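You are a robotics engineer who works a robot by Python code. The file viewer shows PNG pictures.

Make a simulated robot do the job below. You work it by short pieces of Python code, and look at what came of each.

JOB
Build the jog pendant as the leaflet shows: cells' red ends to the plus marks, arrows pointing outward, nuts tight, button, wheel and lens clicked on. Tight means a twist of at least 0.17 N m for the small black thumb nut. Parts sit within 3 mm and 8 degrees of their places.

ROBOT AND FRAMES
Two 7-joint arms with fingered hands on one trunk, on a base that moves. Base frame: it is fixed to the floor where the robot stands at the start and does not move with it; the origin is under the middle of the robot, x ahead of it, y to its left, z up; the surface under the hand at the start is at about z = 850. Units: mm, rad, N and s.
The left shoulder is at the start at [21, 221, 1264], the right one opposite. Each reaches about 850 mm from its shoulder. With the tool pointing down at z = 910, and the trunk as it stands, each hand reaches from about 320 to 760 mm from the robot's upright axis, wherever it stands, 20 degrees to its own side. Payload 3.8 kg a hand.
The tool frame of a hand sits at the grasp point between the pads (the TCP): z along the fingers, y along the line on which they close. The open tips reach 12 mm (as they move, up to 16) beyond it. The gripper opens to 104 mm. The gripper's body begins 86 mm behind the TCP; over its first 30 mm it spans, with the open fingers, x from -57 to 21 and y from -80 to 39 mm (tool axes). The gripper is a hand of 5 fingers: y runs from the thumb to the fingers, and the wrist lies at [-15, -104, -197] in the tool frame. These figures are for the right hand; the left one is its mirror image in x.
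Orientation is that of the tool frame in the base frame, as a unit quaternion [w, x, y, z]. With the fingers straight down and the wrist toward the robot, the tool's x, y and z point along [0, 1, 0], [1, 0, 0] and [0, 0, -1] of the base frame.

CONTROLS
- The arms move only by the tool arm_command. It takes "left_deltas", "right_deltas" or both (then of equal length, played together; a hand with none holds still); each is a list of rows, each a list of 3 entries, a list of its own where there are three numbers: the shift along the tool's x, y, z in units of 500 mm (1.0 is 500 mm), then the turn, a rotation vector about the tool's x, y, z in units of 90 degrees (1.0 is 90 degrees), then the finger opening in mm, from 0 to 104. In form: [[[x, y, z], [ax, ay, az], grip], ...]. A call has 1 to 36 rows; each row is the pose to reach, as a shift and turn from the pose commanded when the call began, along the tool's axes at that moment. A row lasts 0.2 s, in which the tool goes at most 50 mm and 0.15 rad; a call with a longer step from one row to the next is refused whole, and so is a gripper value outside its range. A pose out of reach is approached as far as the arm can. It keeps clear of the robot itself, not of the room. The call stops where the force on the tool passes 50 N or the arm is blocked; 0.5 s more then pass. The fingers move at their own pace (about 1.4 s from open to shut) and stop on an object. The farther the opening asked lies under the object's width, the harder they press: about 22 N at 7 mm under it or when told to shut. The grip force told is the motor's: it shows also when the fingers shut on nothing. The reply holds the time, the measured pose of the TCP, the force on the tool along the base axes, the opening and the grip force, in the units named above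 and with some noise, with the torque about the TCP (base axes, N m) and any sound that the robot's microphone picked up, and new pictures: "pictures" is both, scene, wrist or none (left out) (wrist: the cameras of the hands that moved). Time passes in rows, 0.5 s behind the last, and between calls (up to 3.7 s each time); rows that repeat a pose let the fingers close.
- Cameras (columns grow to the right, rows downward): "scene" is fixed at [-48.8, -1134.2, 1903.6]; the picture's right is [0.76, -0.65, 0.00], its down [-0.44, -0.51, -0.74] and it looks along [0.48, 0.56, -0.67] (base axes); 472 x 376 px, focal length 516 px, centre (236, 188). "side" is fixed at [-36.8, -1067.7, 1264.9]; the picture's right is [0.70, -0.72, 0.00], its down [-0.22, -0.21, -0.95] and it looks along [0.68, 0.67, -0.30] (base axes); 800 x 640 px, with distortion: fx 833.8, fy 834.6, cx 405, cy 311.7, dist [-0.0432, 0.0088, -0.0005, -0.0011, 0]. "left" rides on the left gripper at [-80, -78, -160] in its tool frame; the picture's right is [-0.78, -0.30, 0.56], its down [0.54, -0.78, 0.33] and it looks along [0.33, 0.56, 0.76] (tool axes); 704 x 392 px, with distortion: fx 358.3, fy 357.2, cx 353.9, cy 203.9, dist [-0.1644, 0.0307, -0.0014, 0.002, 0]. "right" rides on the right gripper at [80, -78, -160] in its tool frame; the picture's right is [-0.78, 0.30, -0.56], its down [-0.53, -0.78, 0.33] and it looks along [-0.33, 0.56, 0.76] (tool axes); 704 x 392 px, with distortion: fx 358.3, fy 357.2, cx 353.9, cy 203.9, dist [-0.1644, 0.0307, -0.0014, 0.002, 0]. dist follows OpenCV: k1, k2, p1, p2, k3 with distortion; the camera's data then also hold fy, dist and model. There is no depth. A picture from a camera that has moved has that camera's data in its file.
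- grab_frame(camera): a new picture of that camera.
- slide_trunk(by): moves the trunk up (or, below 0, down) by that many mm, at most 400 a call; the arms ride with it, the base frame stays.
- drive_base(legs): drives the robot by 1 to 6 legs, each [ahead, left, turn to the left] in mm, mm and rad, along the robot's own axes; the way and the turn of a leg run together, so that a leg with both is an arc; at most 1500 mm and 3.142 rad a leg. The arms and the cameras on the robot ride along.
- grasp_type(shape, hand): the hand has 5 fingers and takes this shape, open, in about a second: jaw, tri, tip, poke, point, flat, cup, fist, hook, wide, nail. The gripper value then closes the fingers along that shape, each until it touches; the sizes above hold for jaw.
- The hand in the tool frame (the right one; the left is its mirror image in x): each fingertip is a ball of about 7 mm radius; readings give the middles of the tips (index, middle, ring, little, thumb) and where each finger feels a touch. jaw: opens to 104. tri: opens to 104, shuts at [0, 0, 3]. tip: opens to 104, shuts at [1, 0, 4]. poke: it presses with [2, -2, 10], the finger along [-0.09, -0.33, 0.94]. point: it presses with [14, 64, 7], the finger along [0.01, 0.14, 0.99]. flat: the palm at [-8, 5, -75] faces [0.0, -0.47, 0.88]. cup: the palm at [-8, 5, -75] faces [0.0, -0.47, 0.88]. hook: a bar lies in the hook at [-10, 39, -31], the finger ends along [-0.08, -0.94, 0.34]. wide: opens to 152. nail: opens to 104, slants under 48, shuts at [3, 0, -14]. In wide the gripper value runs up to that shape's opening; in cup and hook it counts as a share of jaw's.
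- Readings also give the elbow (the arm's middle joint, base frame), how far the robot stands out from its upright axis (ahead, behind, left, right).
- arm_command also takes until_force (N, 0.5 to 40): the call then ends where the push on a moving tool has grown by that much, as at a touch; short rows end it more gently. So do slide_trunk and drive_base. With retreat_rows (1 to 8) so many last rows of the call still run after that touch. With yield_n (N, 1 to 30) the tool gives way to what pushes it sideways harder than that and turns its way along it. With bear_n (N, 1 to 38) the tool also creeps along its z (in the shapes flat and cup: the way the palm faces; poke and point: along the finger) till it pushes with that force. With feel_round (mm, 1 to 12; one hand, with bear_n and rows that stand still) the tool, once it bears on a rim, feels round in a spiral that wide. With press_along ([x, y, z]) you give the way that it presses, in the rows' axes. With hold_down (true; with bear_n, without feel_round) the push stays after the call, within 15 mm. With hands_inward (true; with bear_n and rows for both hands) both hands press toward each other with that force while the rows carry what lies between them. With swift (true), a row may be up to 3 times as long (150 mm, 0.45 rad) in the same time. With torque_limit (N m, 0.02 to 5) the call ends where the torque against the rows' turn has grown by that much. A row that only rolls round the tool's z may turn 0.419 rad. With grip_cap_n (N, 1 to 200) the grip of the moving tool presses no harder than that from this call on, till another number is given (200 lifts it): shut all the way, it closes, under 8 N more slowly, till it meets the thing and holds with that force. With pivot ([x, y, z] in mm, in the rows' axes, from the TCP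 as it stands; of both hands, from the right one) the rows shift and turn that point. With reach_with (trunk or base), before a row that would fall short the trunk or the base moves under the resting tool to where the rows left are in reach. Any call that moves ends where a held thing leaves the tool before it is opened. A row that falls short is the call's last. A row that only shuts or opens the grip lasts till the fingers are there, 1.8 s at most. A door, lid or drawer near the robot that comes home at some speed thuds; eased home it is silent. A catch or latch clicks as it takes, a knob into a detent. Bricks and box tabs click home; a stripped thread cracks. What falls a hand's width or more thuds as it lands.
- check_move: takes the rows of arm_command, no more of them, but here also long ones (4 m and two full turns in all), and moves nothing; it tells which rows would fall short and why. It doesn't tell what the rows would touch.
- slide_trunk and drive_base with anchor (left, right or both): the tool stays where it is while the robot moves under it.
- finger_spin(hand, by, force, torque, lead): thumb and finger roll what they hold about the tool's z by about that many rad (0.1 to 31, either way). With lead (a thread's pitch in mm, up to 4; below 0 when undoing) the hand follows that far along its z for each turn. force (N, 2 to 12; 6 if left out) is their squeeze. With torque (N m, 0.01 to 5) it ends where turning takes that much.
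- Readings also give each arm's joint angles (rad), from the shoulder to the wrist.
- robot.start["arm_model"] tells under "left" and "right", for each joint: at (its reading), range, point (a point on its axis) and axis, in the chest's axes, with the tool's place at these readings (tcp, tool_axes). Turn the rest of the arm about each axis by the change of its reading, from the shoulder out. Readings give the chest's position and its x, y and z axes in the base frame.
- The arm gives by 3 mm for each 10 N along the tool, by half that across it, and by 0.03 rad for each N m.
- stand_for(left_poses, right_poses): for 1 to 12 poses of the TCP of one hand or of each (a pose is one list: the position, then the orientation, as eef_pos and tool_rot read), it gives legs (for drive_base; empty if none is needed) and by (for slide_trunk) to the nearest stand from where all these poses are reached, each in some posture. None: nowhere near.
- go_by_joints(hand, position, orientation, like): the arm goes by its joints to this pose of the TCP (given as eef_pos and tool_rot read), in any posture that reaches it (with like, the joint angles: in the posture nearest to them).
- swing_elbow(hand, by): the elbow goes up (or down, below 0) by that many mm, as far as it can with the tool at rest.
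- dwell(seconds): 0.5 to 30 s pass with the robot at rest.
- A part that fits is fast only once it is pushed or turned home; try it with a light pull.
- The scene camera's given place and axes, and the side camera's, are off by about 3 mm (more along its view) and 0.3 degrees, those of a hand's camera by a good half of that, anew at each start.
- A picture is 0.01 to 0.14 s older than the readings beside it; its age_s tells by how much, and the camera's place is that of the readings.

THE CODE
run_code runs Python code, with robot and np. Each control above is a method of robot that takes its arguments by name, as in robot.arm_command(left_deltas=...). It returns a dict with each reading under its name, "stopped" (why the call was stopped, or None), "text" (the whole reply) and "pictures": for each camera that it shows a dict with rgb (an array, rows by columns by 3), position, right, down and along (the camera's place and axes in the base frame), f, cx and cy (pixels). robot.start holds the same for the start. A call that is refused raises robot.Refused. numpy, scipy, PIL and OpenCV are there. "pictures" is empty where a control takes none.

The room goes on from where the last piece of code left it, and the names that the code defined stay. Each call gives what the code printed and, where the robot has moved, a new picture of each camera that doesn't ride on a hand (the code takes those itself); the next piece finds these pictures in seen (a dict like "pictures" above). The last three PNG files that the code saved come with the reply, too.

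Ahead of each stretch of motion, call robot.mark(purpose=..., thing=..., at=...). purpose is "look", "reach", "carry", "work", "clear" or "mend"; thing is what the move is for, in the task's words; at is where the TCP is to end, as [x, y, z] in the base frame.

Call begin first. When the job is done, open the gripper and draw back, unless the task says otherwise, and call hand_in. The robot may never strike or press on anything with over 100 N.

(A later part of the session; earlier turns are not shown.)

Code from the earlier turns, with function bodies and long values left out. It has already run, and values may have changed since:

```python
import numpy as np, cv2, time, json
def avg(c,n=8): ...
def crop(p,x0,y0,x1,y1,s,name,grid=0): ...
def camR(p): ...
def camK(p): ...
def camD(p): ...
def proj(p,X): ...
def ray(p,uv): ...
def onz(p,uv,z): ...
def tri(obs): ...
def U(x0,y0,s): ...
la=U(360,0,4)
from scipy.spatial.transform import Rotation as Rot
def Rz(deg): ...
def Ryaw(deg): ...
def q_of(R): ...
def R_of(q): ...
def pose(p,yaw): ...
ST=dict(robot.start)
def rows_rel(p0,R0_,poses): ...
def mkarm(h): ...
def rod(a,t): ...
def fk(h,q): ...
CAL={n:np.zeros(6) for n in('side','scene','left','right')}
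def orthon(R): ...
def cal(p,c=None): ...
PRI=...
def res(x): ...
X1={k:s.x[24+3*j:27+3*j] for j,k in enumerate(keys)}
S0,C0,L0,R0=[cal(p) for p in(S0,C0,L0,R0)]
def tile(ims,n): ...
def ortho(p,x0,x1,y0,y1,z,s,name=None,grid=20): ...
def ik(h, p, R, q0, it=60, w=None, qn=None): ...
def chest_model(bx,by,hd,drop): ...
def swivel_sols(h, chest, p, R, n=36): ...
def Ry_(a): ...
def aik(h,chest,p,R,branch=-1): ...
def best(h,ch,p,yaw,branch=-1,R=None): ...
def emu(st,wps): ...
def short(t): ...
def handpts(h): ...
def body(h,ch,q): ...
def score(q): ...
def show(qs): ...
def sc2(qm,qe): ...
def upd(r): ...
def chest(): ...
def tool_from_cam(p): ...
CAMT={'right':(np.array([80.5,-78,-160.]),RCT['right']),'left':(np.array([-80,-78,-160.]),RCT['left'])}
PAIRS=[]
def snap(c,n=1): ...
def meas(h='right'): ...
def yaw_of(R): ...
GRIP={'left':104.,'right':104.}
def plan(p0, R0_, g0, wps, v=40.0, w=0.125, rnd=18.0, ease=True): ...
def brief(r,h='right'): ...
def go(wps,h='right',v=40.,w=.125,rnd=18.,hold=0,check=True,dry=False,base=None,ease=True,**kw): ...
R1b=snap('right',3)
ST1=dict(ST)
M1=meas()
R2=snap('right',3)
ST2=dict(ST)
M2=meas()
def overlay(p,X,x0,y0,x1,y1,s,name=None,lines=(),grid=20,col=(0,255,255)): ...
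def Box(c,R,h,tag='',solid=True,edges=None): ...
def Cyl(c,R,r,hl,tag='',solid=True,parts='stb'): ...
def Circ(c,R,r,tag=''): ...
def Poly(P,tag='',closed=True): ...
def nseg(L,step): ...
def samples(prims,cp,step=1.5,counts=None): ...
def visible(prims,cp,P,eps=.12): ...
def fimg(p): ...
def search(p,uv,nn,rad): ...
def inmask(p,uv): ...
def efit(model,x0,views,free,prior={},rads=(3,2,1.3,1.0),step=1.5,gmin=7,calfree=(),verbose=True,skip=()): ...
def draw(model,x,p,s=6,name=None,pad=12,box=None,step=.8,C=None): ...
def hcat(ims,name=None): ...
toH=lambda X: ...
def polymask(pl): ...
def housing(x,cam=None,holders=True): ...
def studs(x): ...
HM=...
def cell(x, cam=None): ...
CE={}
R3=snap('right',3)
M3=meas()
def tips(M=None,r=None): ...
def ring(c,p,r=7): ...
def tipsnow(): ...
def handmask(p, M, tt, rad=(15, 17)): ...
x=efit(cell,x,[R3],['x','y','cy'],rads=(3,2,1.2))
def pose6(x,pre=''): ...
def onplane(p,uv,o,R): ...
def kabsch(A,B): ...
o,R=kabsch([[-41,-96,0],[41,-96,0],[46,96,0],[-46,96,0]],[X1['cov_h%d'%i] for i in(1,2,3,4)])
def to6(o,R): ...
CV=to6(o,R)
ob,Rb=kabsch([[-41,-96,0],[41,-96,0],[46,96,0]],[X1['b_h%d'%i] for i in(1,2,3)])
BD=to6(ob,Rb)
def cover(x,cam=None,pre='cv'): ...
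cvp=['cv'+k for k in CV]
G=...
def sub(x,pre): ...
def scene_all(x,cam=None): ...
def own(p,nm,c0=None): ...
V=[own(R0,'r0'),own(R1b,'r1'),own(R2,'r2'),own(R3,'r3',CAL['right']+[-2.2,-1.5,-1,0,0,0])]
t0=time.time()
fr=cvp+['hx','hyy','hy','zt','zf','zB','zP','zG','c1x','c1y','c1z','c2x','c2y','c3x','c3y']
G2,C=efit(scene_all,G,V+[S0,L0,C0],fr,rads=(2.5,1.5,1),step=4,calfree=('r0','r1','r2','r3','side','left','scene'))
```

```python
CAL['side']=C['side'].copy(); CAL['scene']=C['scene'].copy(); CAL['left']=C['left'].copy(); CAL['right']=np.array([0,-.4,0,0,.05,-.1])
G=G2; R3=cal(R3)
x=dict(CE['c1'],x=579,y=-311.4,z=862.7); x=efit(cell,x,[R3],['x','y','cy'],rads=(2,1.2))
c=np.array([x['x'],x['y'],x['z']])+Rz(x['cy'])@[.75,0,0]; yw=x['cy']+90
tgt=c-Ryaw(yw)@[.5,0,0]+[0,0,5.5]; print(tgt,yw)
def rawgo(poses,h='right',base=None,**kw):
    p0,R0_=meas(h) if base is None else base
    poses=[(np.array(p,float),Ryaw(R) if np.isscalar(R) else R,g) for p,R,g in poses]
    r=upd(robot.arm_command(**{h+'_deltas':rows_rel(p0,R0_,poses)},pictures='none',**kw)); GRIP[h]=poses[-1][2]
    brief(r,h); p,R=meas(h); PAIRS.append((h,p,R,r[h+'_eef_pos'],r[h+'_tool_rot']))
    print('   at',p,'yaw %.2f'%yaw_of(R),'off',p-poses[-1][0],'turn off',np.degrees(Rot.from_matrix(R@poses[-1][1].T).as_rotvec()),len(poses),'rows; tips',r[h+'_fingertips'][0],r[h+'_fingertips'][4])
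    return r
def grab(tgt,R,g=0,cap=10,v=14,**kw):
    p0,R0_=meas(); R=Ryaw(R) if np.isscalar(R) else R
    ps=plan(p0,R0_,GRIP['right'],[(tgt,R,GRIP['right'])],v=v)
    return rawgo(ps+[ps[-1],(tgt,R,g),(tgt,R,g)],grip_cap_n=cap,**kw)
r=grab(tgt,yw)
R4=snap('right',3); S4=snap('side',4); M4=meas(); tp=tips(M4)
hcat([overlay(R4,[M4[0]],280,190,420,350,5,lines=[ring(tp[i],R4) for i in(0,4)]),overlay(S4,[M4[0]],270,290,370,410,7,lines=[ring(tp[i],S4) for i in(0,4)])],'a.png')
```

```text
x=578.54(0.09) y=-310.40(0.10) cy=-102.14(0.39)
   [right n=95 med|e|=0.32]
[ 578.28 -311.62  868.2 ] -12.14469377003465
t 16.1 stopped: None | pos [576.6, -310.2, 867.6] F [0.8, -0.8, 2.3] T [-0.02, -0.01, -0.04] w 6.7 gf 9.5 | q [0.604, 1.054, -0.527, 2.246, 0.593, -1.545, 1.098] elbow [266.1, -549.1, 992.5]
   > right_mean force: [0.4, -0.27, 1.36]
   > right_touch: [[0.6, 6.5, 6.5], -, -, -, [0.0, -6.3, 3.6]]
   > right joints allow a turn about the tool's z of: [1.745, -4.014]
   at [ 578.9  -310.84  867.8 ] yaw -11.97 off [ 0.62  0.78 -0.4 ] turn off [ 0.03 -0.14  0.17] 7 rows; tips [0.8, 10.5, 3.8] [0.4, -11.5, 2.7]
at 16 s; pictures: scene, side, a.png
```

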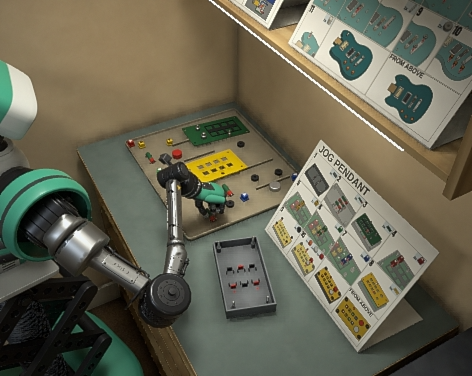

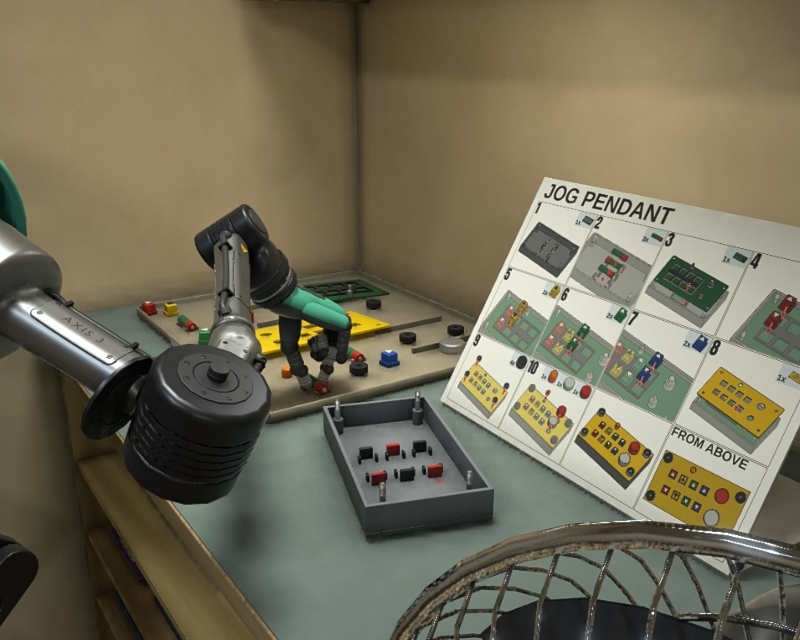

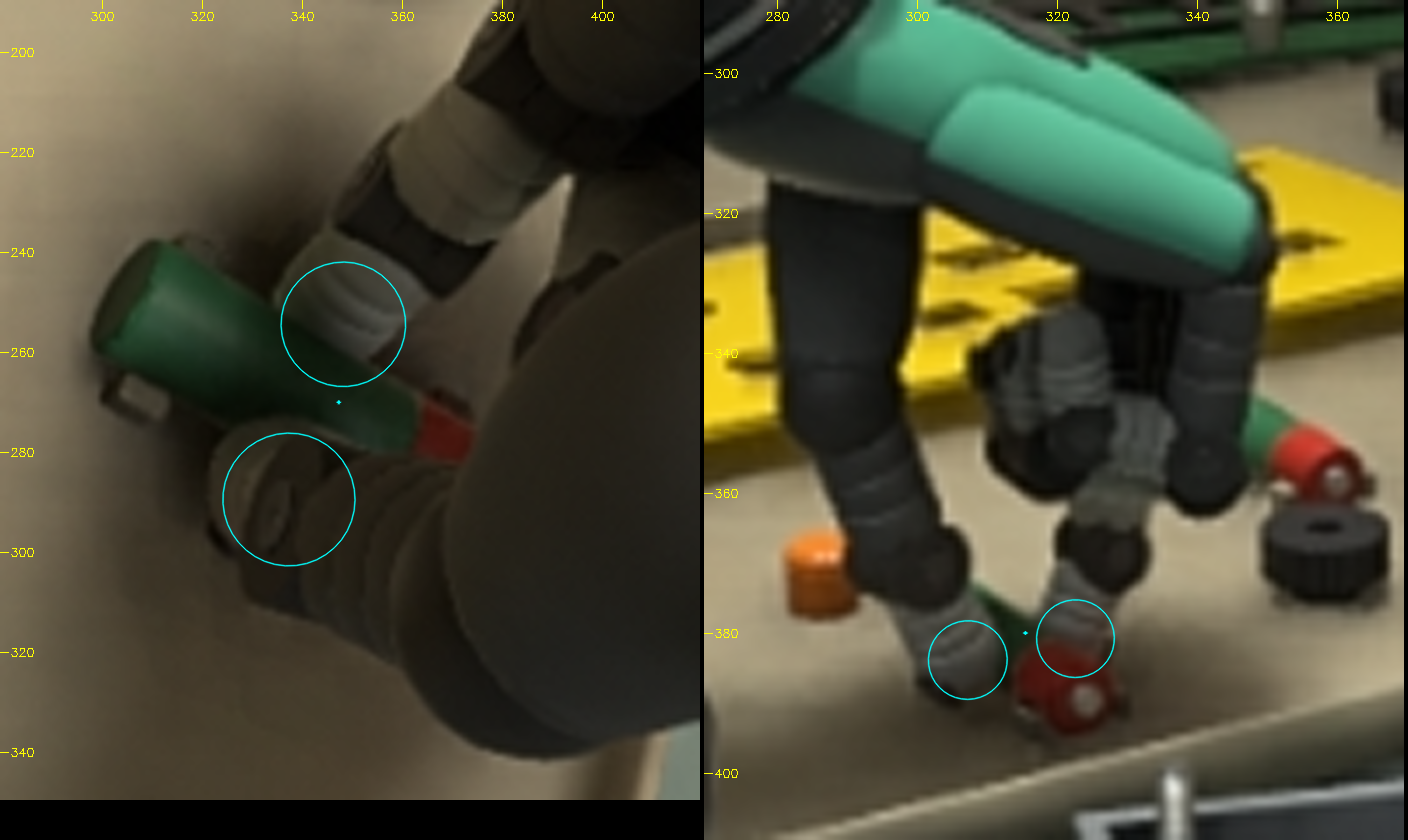

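```python
def Rx(d): return Rot.from_euler('x',d,degrees=True).as_matrix()
def Ry(d): return Rot.from_euler('y',d,degrees=True).as_matrix()
def HW(a,b,z,x=None):
    x=x or G; return np.array([x['hx'],x['hyy'],0])+Rz(x['hy'])@np.array([a,b,z],float)
ct=np.array([.3,0,6.5])
Rp=Ryaw(G['hy'])@Rx(-12); hov=HW(29,0,883)-Rp@ct
p0,Rn=meas()
robot.mark(purpose='carry',thing='first cell to the far holder',at=(HW(29,0,864.5)-Rp@ct).round().tolist())
r=go([(p0+[0,0,30],Rn,0),(p0+[-8,-40,62],-15,0),(hov+[4,30,42],Rp,0),(hov+[0,0,20],Rp,0),(hov,Rp,0)],v=36,rnd=12)
print(r['right_fingertips'])
R5=snap('right',3); S5=snap('side',4); M5=meas(); tp=tips(M5)
R5['mask']=handmask(R5,M5,[[.8,13,3.8],0,0,0,[.4,-13,2.7]])
draw(housing,G,R5,3,'a.png'); draw(housing,G,S5,5,'b.png',pad=30)
```

```text
t 18.9 stopped: None | pos [524.8, -546.3, 888.7] F [0.0, -0.1, -0.2] T [0.0, 0.02, 0.0] w 6.3 gf 10.1 | q [0.604, 2.089, -0.92, 2.311, 0.555, -0.775, 1.765] elbow [140.1, -576.6, 1246.1]
   > right_touch: [[1.4, 5.8, 4.8], -, -, -, [-0.5, -7.1, 3.3]]
   > right joints allow a turn about the tool's z of: [1.396, -6.283]
   at [ 524.36 -546.68  889.66] yaw -30.74 off [-3.25  0.14  0.3 ] turn off [0.05 0.36 0.07] 10 rows
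[[0.8, 10.5, 3.8], [-7.4, -3.1, -59.0], [-25.7, -3.3, -65.5], [-37.1, -5.2, -70.5], [0.4, -11.5, 2.7]]
at 19 s; pictures: scene, side, a.png, b.png
```

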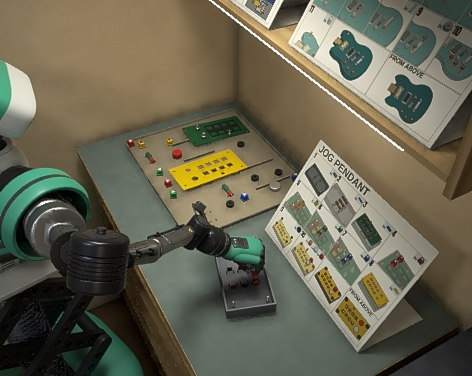

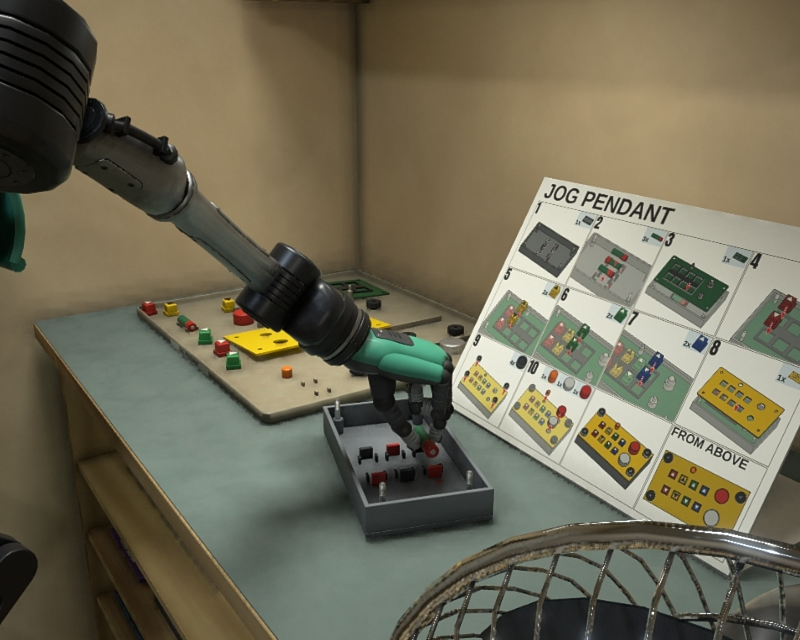

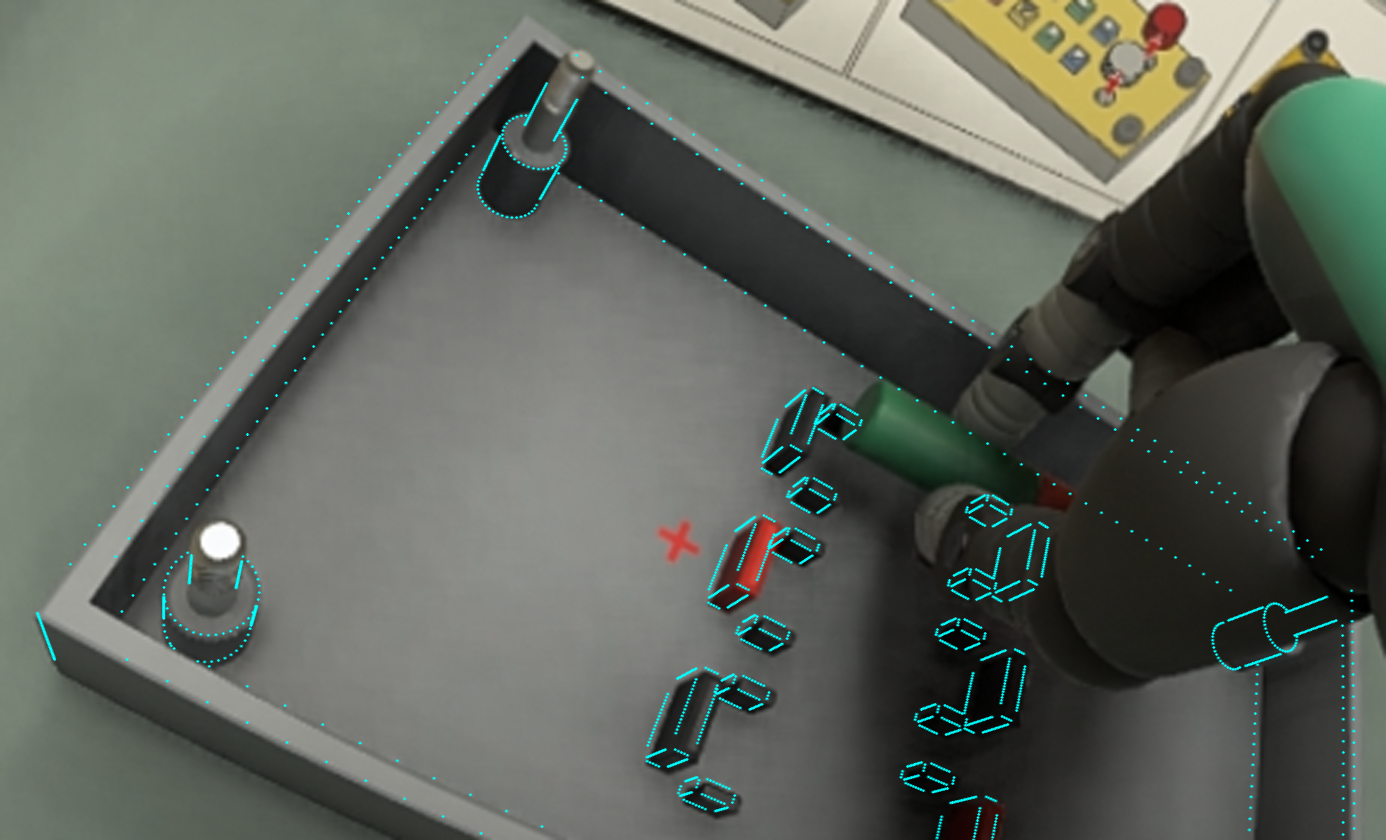

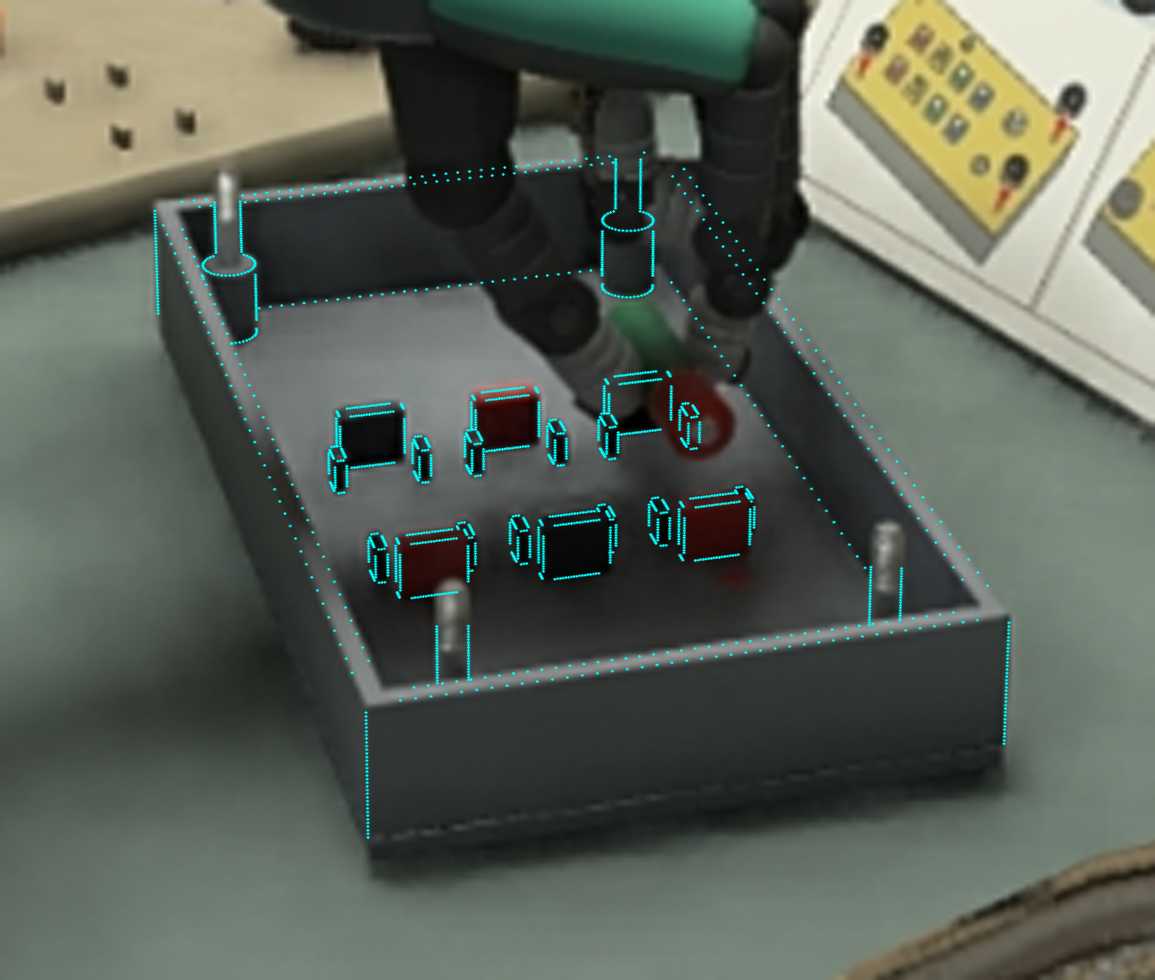

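```python
def efit(model,x0,views,free,prior={},rads=(3,2,1.3,1.0),step=1.5,gmin=7,calfree=(),verbose=True,skip=(),only=None,calprior={}):
    x=dict(x0); free=list(free); C={n:CAL[n].copy() for n in CAL}; nf=len(free); N=nf+6*len(calfree); info=[]
    for rad in list(rads)+[rads[-1]]:
        Js=[];Es=[];Ws=[];info=[]
        for p in views:
            q=cal(p,C[p['name']]); pr=model(x,q); P,T,I,cn=samples(pr,q['position'],step)
            uv=proj(q,P); d=proj(q,P+.2*T)-uv; L=np.linalg.norm(d,axis=1)+1e-9; nn=np.c_[-d[:,1],d[:,0]]/L[:,None]
            use=np.array([b['tag'] not in skip and(only is None or b['tag'] in only) for b in pr])
            ok=use[I]&inmask(p,uv); ok[ok]=visible(pr,q['position'],P[ok])
            if ok.sum()==0: continue
            o,g=search(p,uv[ok],nn[ok],rad); good=g>gmin; idx=np.where(ok)[0][good]
            if len(idx)==0: continue
            wt=np.minimum(g[good]/25,1)*np.minimum(L[idx]/.2*step/1.5,1)
            n_=nn[idx]; J=np.zeros((len(idx),N))
            for j,k in enumerate(free):
                y=dict(x); y[k]+=.02; J[:,j]=np.sum((proj(q,samples(model(y,q),q['position'],step,cn)[0][idx])-uv[idx])*n_,1)/.02
            if p['name'] in calfree:
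                i0=nf+6*list(calfree).index(p['name'])
                for j in range(6):
                    c=C[p['name']].copy(); c[j]+=.01; J[:,i0+j]=np.sum((proj(cal(p,c),P[idx])-uv[idx])*n_,1)/.01
            Js.append(J);Es.append(-o[good]);Ws.append(wt); info.append(p['name'])
        J=np.vstack(Js);E=np.concatenate(Es);W=np.concatenate(Ws)
        pw=np.full(N,1e-4); pe=np.zeros(N)
        for j,k in enumerate(free):
            if k in prior:
                s=prior[k]; m,s=(s if np.ndim(s) else(x0[k],s)); pw[j]=1/s**2; pe[j]=x[k]-m
        for i,n in enumerate(calfree):
            m,s=calprior.get(n,(np.zeros(6),PRI[n])); pw[nf+6*i:nf+6*i+6]=1/np.array(s)**2; pe[nf+6*i:nf+6*i+6]=C[n]-m
        dx=np.zeros(N)
        for it in range(12):
            sg=max(.35,rad*.5*.7**it); e=E+J@dx; w=W*.36/.35**2/(1+(e/sg)**2)
            A=J.T@(J*w[:,None])+np.diag(pw); dx=-np.linalg.solve(A,J.T@(w*E)+pw*pe)
        for j,k in enumerate(free): x[k]+=dx[j]
        for i,n in enumerate(calfree): C[n]=C[n]+dx[nf+6*i:nf+6*i+6]
    sd=np.sqrt(np.diag(np.linalg.inv(A)))
    if verbose:
        print(' '.join('%s=%.2f(%.2f)'%(k,x[k],sd[i]) for i,k in enumerate(free)),' '.join('[%s n=%d e=%.2f]'%(n,len(e),np.median(np.abs(e+j@dx))) for n,e,j in zip(info,Es,Js)))
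        for i,n in enumerate(calfree): print('   cal',n,C[n],'sd',sd[nf+6*i:nf+6*i+6])
    return (x,C) if calfree else x
def sidemask(p,M,rad=0):
    # arm and hand as seen by a fixed camera: rough capsules
    m=np.zeros(p['rgb'].shape[:2],np.uint8); W=lambda t:np.array(t,float)@M[1].T+M[0]
    hp,arm,_,_=body('right',chest(),np.array(ST['right_joint angles'])); tt=np.array(ST['right_fingertips'],float)
    caps=[(arm[0],arm[2],60,45),(arm[2],W([-10,-45,-110]),48,48),(W([-15,-45,-110]),W([-15,20,-85]),42,38),(W([80,-78,-165]),arm[2],28,28)]
    caps+=[(W(tt[0]),W([4,33,-45]),10,13),(W([4,33,-45]),W([4,33,-80]),13,13),(W(tt[4]),W(tt[4]+[0,-13,-18]),10,13),(W(tt[4]+[0,-13,-18]),W([0,-48,-85]),13,17)]
    for i in(1,2,3): caps+=[(W(tt[i]),W([tt[i][0],33,-28]),12,12),(W([tt[i][0],33,-28]),W([tt[i][0],33,-80]),12,12),(W(tt[i]),W([tt[i][0],5,-30]),12,12)]
    for a,b,r0,r1 in caps:
        for s in np.linspace(0,1,14):
            c=a*(1-s)+b*s; uv=proj(p,c)
            if abs(uv).max()<3000: cv2.circle(m,(int(uv[0]),int(uv[1])),int((r0*(1-s)+r1*s+rad)*p['f']/np.linalg.norm(c-p['position'])),1,-1)
    return m>0
NV=[0]
def locate(p,model,x,only=None,skip=(),rads=(5,3,2,1.2),step=2.5,extra=()):
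    # true pose of this hand picture from fixed things
    NV[0]+=1; nm='v%d'%NV[0]; q=own(p,nm,CAL['right'])
    _,C=efit(model,x,[q],[],rads=rads,step=step,calfree=(nm,),only=only,skip=skip,calprior={nm:(CAL['right'],[3,3,3,.25,.25,.25])})
    CAL[nm]=C[nm]; q=cal(q); print('   true - reported camera place',q['position']-cal(p)['position']); return q
t0=time.time()
R5c=own(R5,'r5'); 
G,C=efit(housing,G,[R5c,S0],['t','zt','zf','zB','rB','rS','pb','zP','pw','pt','ga','gb','zG','gw','gl','sp','hy','hx','hyy'],prior={'zt':.5,'hx':.5,'hyy':.5},rads=(3,2,1.2),step=2,calfree=('r5',))
CAL['r5']=C['r5']; R5c=cal(R5c); print(R5c['position']-R5['position'])
c0=M5[0]+M5[1]@ct; x=dict(x=c0[0],y=c0[1],z=c0[2],cy=G['hy']-90,pit=0,r=7,hl=24.2,red=13.2)
S5['mask']=None
x5=efit(cell,x,[R5c,S5],['x','y','z','cy','pit'],rads=(3,2,1.2),step=1,gmin=5)
hcat([draw(cell,x5,R5c,7),draw(cell,x5,S5,10)],'a.png')
def inH(X): return Rz(G['hy']).T@(np.array(X)-[G['hx'],G['hyy'],0])
print(inH([x5['x'],x5['y'],x5['z']]),'in tool',M5[1].T@(np.array([x5['x'],x5['y'],x5['z']])-M5[0]),time.time()-t0)
```

```text
t=3.90(0.04) zt=884.58(0.17) zf=858.05(0.18) zB=874.63(0.20) rB=5.96(0.04) rS=2.96(0.04) pb=27.97(0.05) zP=869.89(0.18) pw=6.88(0.05) pt=1.98(0.04) ga=8.99(0.03) gb=18.99(0.05) zG=865.51(0.19) gw=1.26(0.04) gl=3.16(0.05) sp=29.06(0.04) hy=-30.83(0.03) hx=503.70(0.23) hyy=-532.74(0.23) [r5 n=658 e=0.14] [side n=1069 e=0.16]
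   cal r5 [-0.5  -0.38  1.43 -0.04 -0.01 -0.05] sd [0.39 0.24 0.1  0.05 0.07 0.05]
[ 0.72 -0.55 -1.22]
x=526.78(0.09) y=-546.51(0.13) z=883.92(0.14) cy=-120.23(0.34) pit=-1.32(0.42) [r5 n=81 e=0.30] [side n=153 e=0.23]
[ 26.88   0.01 883.92] in tool [1.4  0.79 6.02] 3.467506170272827
at 19 s; pictures: a.png
```

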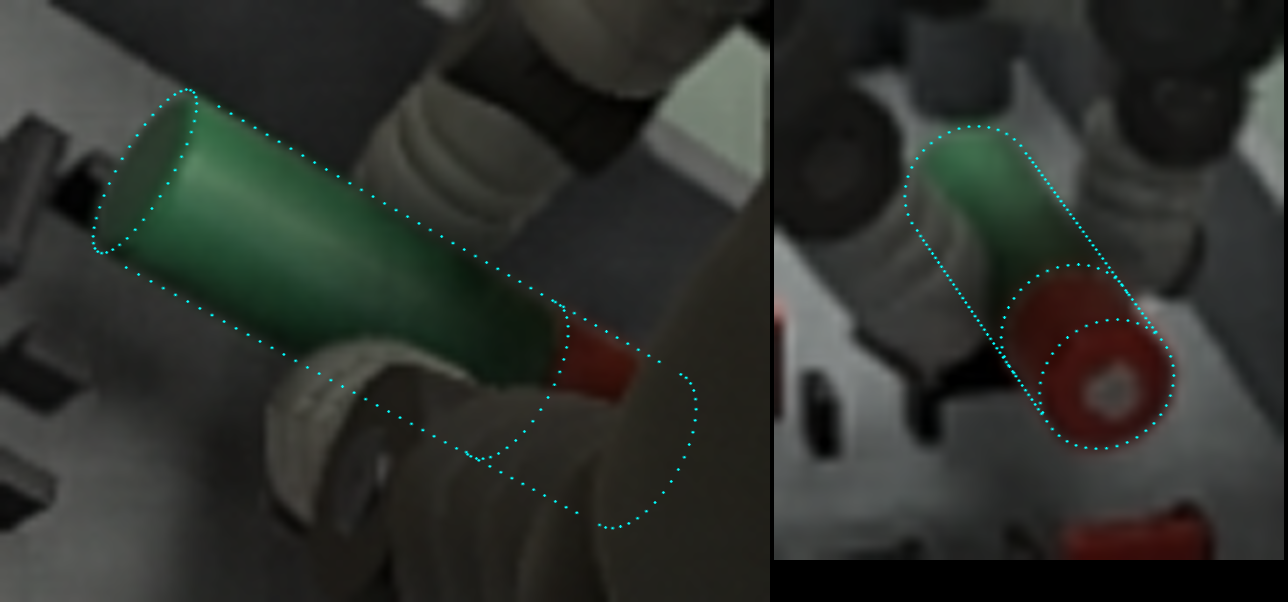

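```python
p0,Rn=meas(); d=Rz(G['hy'])@np.array([2.1,.55,0]); Rt=Rz(-.4)@Rn
ps=[(p0+d*f+[0,0,-z],Rt,0) for f,z in((.7,3),(1,7),(1,11),(1,14.5),(1,17),(1,18.5),(1,19.5),(1,19.5))]
r=rawgo(ps,until_force=3)
R6=snap('right',3); S6=snap('side',4); M6=meas(); R6['mask']=R5['mask']
R6c=locate(R6,housing,G,rads=(3,2,1.2))
c0=np.array([x5['x'],x5['y'],x5['z']])+M6[0]-M5[0]
x6=efit(cell,dict(x5,x=c0[0],y=c0[1],z=c0[2]),[R6c,S6],['x','y','z','cy','pit'],rads=(2,1.2),step=1,gmin=5)
print(inH([x6['x'],x6['y'],x6['z']]))
hcat([draw(cell,x6,R6c,6,pad=25),draw(cell,x6,S6,9,pad=25)],'a.png')
```

```text
t 20.7 stopped: stopped in row 7 (right hand): the force on the tool changed by as much as was asked; the commanded pose now lies on the row's line, as far along as the tool got | pos [527.4, -546.1, 872.3] F [-0.5, 0.4, 1.5] T [0.0, -0.01, 0.01] w 6.3 gf 10.2 | q [0.595, 2.032, -0.946, 2.29, 0.482, -0.806, 1.801] elbow [149.7, -582.2, 1233.0]
   > right_touch: [[0.8, 6.5, 5.6], -, -, -, [0.8, -8.2, 5.6]]
   > right joints allow a turn about the tool's z of: [1.92, -6.283]
   > stopped in row 7 (right hand): the force on the tool changed by as much as was asked; the commanded pose now lies on the row's line, as far along as the tool got
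   at [ 528.44 -548.16  873.75] yaw -31.21 off [ 1.99 -0.87  3.59] turn off [-0.34 -0.27 -0.1 ] 8 rows; tips [0.8, 10.5, 3.8] [1.0, -12.5, 3.1]
 [v1 n=564 e=0.14]
   cal v1 [-1.46  1.16  0.72  0.    0.01 -0.05] sd [0.19 0.16 0.06 0.05 0.06 0.04]
   true - reported camera place [-0.67  0.47 -2.1 ]
x=531.17(0.13) y=-547.94(0.18) z=866.92(0.20) cy=-122.94(0.45) pit=0.76(0.59) [v1 n=50 e=0.45] [side n=124 e=0.29]
[ 31.38   1.03 866.92]
at 21 s; pictures: scene, side, a.png
```

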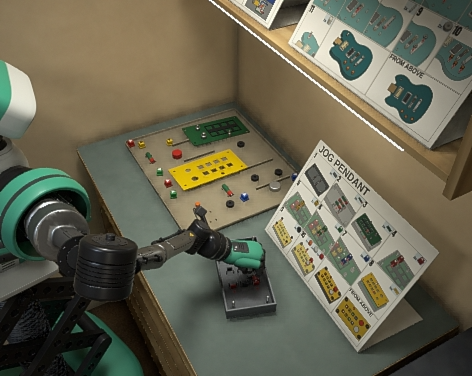

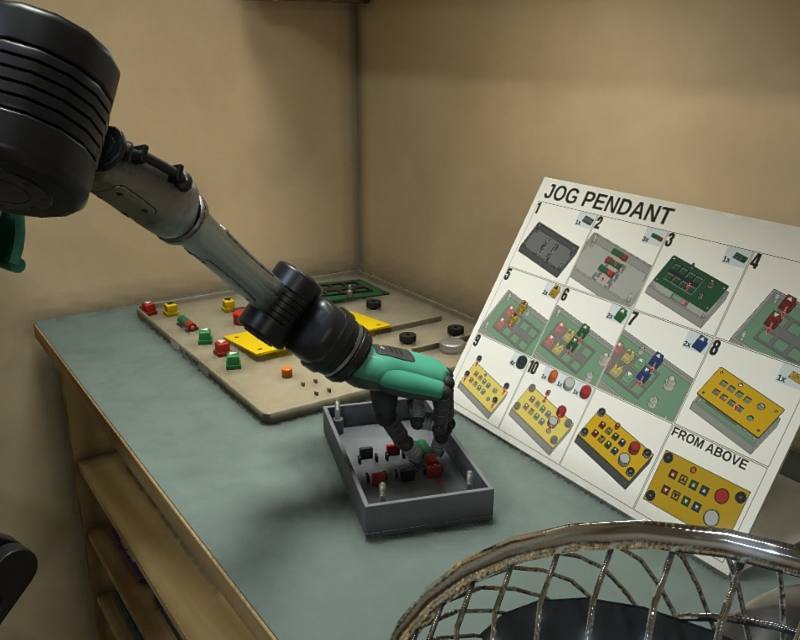

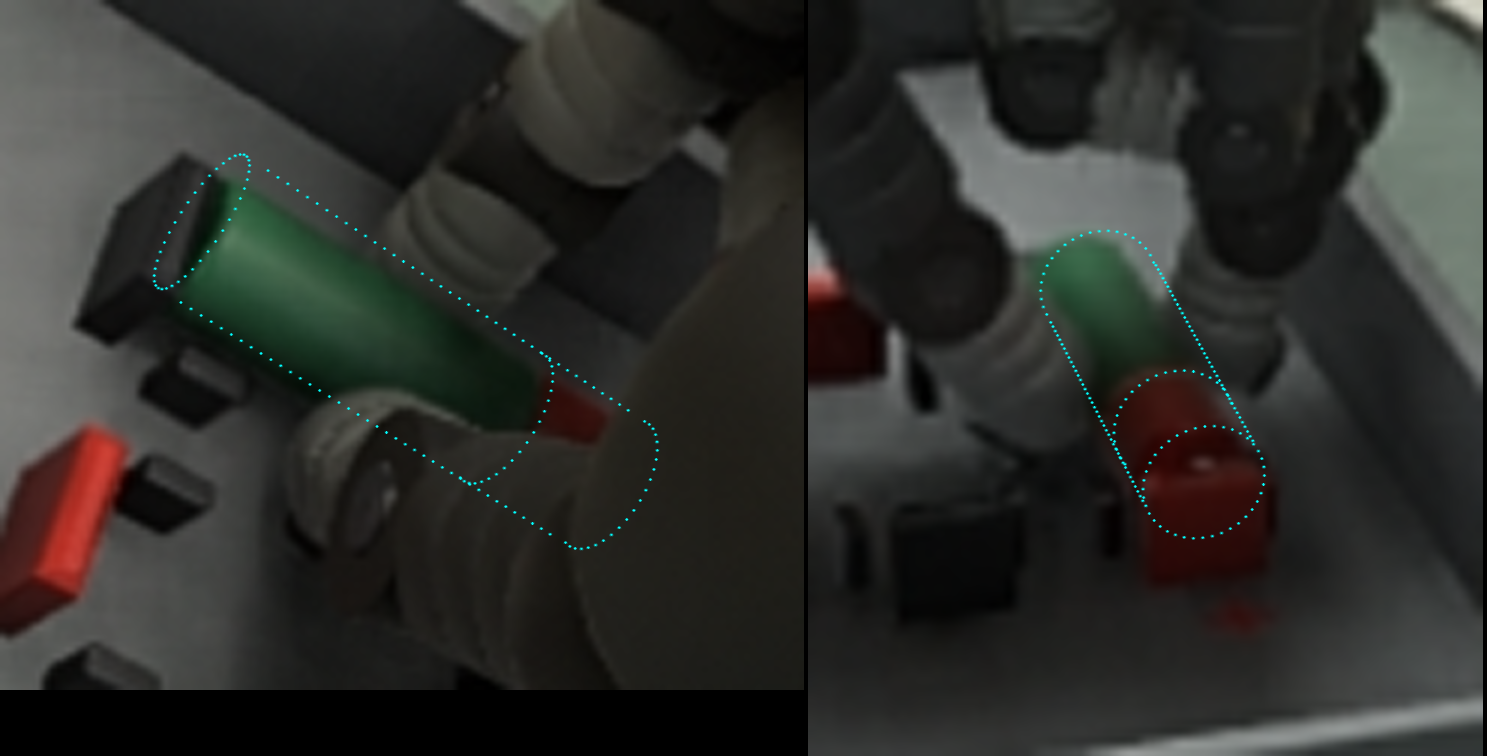

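```python
def tool_true(q):
    Rc=np.array([q['right'],q['down'],q['along']]).T; t,Rt=CAMT['right']; R=Rc@Rt.T
    return q['position']-R@t,R
T5=tool_true(R5c); T6=tool_true(R6c)
print('cell in true tool frame',T5[1].T@(np.array([x5['x'],x5['y'],x5['z']])-T5[0]),T6[0]-T5[0])
def cellH(x,cam=None): return cell(x)+[dict(b,tag='occ') for b in housing(G) if b['solid']]
c0=np.array([x5['x'],x5['y'],x5['z']])+T6[0]-T5[0]
x6=efit(cellH,dict(x5,x=c0[0],y=c0[1],z=c0[2]),[R6c,S6],['x','y','z','cy','pit'],rads=(2,1.2),step=1,gmin=5,skip=('occ',))
print(inH([x6['x'],x6['y'],x6['z']]))
CUR=[T6[0].copy(),T6[1].copy()]   # best estimate of the tool pose; rows are worked out from it
def send(poses,check=False,**kw):
    poses=[(np.array(p,float),Ryaw(R) if np.isscalar(R) else R,g) for p,R,g in poses]
    rows=rows_rel(CUR[0],CUR[1],poses); assert len(rows)<=36,len(rows)
    if check:
        c=robot.check_move(right_deltas=rows)
        if not c['text'].startswith('every row'): print(len(rows),'rows:',short(c['text'])); raise RuntimeError('not in reach')
    before=np.array(ST['right_eef_pos'])
    r=upd(robot.arm_command(right_deltas=rows,pictures='none',**kw)); GRIP['right']=poses[-1][2]; brief(r)
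    p,R=meas(); e=np.array(r['right_eef_pos'])
    if r['stopped'] or 'bear_n' in kw or 'yield_n' in kw:
        CUR[0]=(p+e)/2; CUR[1]=R if 'yield_n' in kw else poses[-1][1]
    else: CUR[0],CUR[1]=poses[-1][0].copy(),poses[-1][1]
    print('   aim',poses[-1][0],'cam-aim',p-poses[-1][0],'eef-aim',e-poses[-1][0],'turn',np.degrees(Rot.from_matrix(R@poses[-1][1].T).as_rotvec()),len(rows),'rows; tips',r['right_fingertips'][0],r['right_fingertips'][4])
    return r
def pl(wps,start=None,g=None,**kw):
    s=CUR if start is None else start
    return plan(s[0],s[1],GRIP['right'] if g is None else g,wps,**kw)
p0,Rn=CUR
robot.mark(purpose='clear',thing='first cell',at=(p0+[0,0,50]).round().tolist())
r=send([(p0,Rn,17),(p0,Rn,17)]+pl([(p0+[0,0,14],Rn,17)],g=17,v=10)[:-1]+[(p0+[0,0,30],Rn,17),(p0+[0,2,42],Rn,17)])
R7=snap('right',3); S7=snap('side',4); R7['mask']=handmask(R7,meas(),ST['right_fingertips'])
R7c=locate(R7,housing,G)
c0=HW(29,.7,865); x7=efit(cellH,dict(x5,x=c0[0],y=c0[1],z=c0[2],pit=0,cy=G['hy']-90),[R7c,S7],['x','y','z','cy','pit'],rads=(2,1.2),step=1,gmin=5,skip=('occ',))
print(inH([x7['x'],x7['y'],x7['z']]), 'true-aim',tool_true(R7c)[0]-CUR[0])
hcat([crop(R7c,250,230,380,340,6,'tmp_.jpg'),crop(S7,380,420,470,500,8,'tmp_.jpg')],'a.png')
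```

```text
cell in true tool frame [ 1.36 -0.04  4.76] [  2.8   -0.49 -16.72]
x=529.71(0.13) y=-546.29(0.17) z=866.73(0.17) cy=-122.03(0.42) pit=-0.03(0.49) [v1 n=59 e=0.30] [side n=133 e=0.25]
[ 29.28   1.69 866.73]
t 23.2 stopped: None | pos [528.8, -544.2, 913.7] F [0.4, 0.6, 0.8] T [0.0, 0.01, -0.01] w 14.4 gf 0.1 | q [0.621, 2.136, -0.867, 2.325, 0.653, -0.782, 1.712] elbow [134.5, -571.3, 1261.6]
   > right joints allow a turn about the tool's z of: [1.222, -6.283]
   aim [ 528.1  -545.69  913.87] cam-aim [-0.55 -0.97  0.92] eef-aim [ 0.7   1.49 -0.17] turn [-0.   -0.13  0.05] 6 rows; tips [0.7, 15.2, 4.2] [-0.1, -15.8, 3.0]
 [v2 n=631 e=0.14]
   cal v2 [-1.27 -0.73  0.73 -0.12  0.09 -0.07] sd [0.29 0.27 0.12 0.06 0.08 0.05]
   true - reported camera place [ 0.92  0.5  -1.07]
x=529.53(0.12) y=-546.28(0.15) z=864.26(0.17) cy=-121.55(0.39) pit=-0.11(0.49) [v2 n=78 e=0.12] [side n=123 e=0.26]
[ 29.12   1.62 864.26] true-aim [ 0.25 -0.67  0.1 ]
at 23 s; pictures: scene, side, a.png
```

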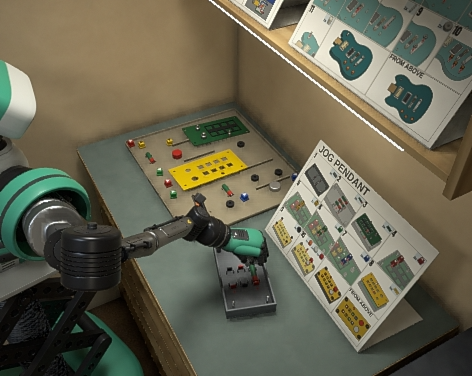

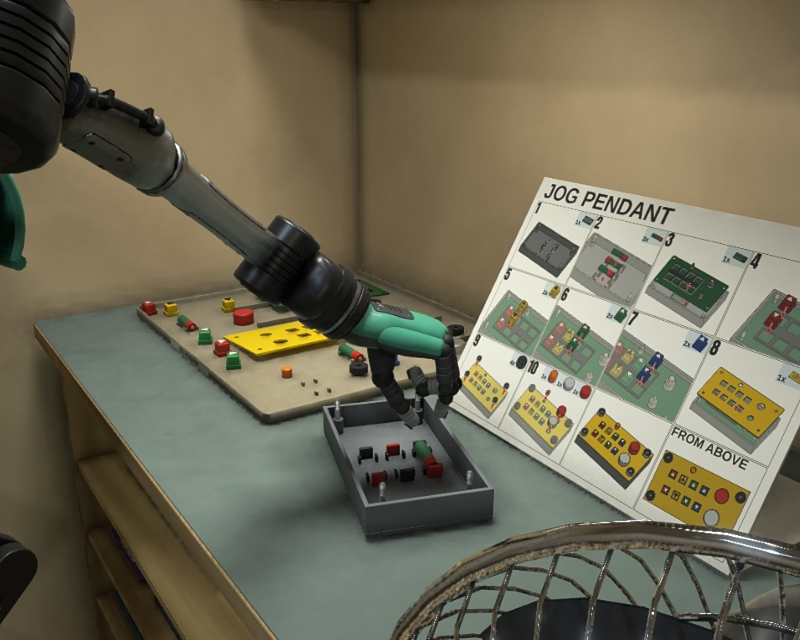

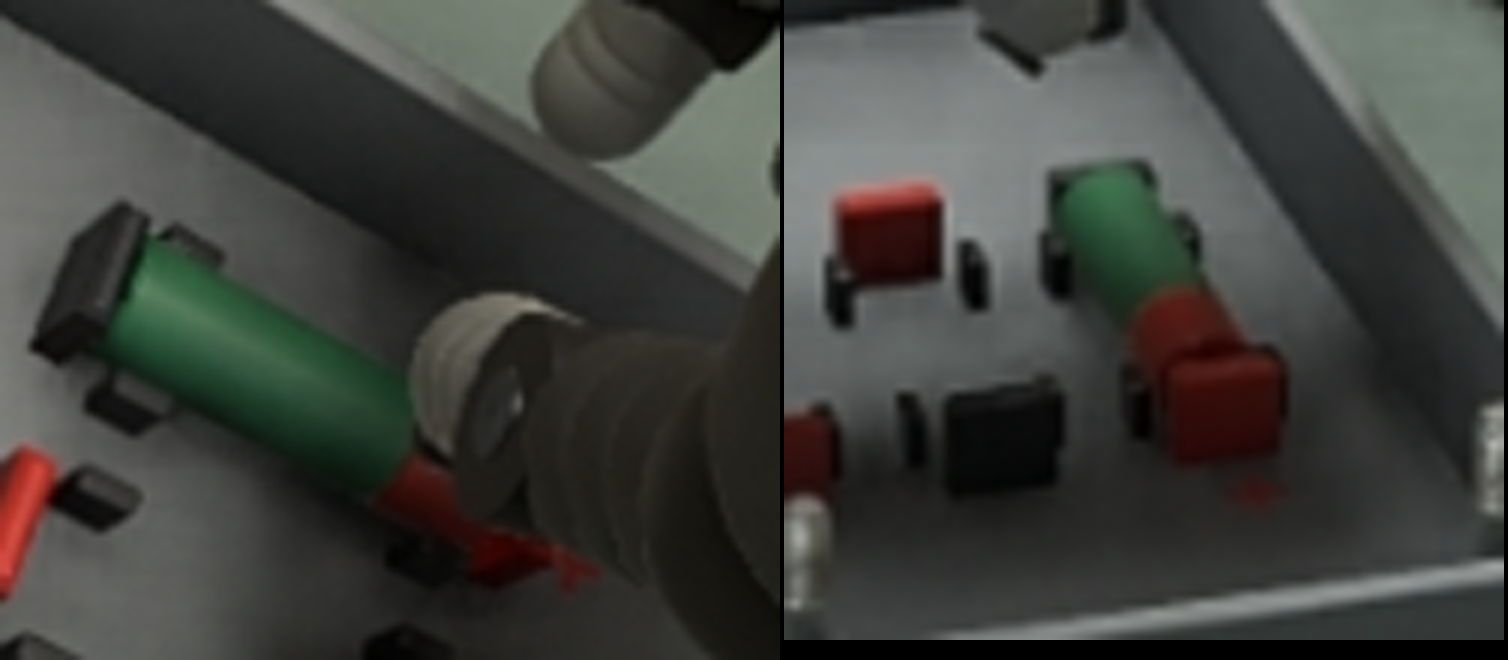

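```python
CAL['cur']=np.zeros(6); PRI['cur']=np.array([1,1,1,.15,.15,.15])
def look(n=3,tt=None):
    p=avg('right',n); rep={k:np.array(p[k],float) for k in('position','right','down','along')}
    t,Rt=CAMT['right']; Rc=CUR[1]@Rt
    p['position']=CUR[0]+CUR[1]@t; p['right'],p['down'],p['along']=Rc.T; p['name']='cur'; p['rep']=rep; p['cur']=(CUR[0].copy(),CUR[1].copy())
    p=cal(p); p['mask']=handmask(p,CUR,ST['right_fingertips'] if tt is None else tt); return p
def locate(p,model,x,only=None,skip=(),rads=(5,3,2,1.2),step=2.5,update=True,sd=(2,2,2,.3,.3,.3),gmin=7):
    NV[0]+=1; nm='v%d'%NV[0]; q=own(p,nm,np.zeros(6))
    _,C=efit(model,x,[q],[],rads=rads,step=step,calfree=(nm,),only=only,skip=skip,calprior={nm:(np.zeros(6),sd)},gmin=gmin)
    CAL[nm]=C[nm]; q=cal(q); T_=tool_true(q); q['T']=T_
    print('   true-aim',T_[0]-CUR[0],'turn',np.degrees(Rot.from_matrix(T_[1]@CUR[1].T).as_rotvec()))
    if update: CUR[0],CUR[1]=T_[0].copy(),T_[1].copy()
    return q
CUR[0],CUR[1]=[a.copy() for a in tool_true(R7c)]
c2=np.array([G['c2x'],G['c2y'],862.7])
robot.mark(purpose='reach',thing='second cell',at=(c2+[0,0,6]).round().tolist())
r=send(pl([(CUR[0]+[10,30,18],-28,20),(c2+[-12,-25,62],-12,28),(c2+[0,-1,32],-12,28)]),check=True)
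R8=look(); R8c=locate(R8,cover,G)
x=efit(cell,dict(CE['c2'],x=c2[0],y=c2[1],z=862.7,r=7,hl=24.2),[R8c],['x','y','cy'],rads=(4,2,1.2))
hcat([draw(cover,G,R8c,2),draw(cell,x,R8c,5,pad=30)],'a.png')
```

```text
t 25.8 stopped: None | pos [684.2, -260.6, 896.3] F [-0.1, 1.0, -1.3] T [-0.01, 0.04, -0.01] w 26.1 gf 0.0 | q [-0.836, 2.414, 0.747, 1.806, 1.183, -0.923, 1.524] elbow [373.8, -468.5, 1233.1]
   > right joints allow a turn about the tool's z of: [0.873, -2.094]
   aim [ 683.58 -262.5   894.7 ] cam-aim [ 0.54 -0.07  2.79] eef-aim [0.62 1.9  1.6 ] turn [0.18 0.01 0.18] 11 rows; tips [-0.3, 19.6, 4.1] [0.2, -23.0, 2.9]
 [v3 n=397 e=0.29]
   cal v3 [ 1.38 -1.01 -0.43  0.06 -0.24  0.11] sd [0.26 0.33 0.23 0.07 0.08 0.06]
   true-aim [0.92 0.2  0.99] turn [ 0.27 -0.01  0.03]
x=683.21(0.07) y=-261.87(0.10) cy=-101.96(0.34) [v3 n=84 e=0.21]
at 26 s; pictures: scene, side, a.png
```

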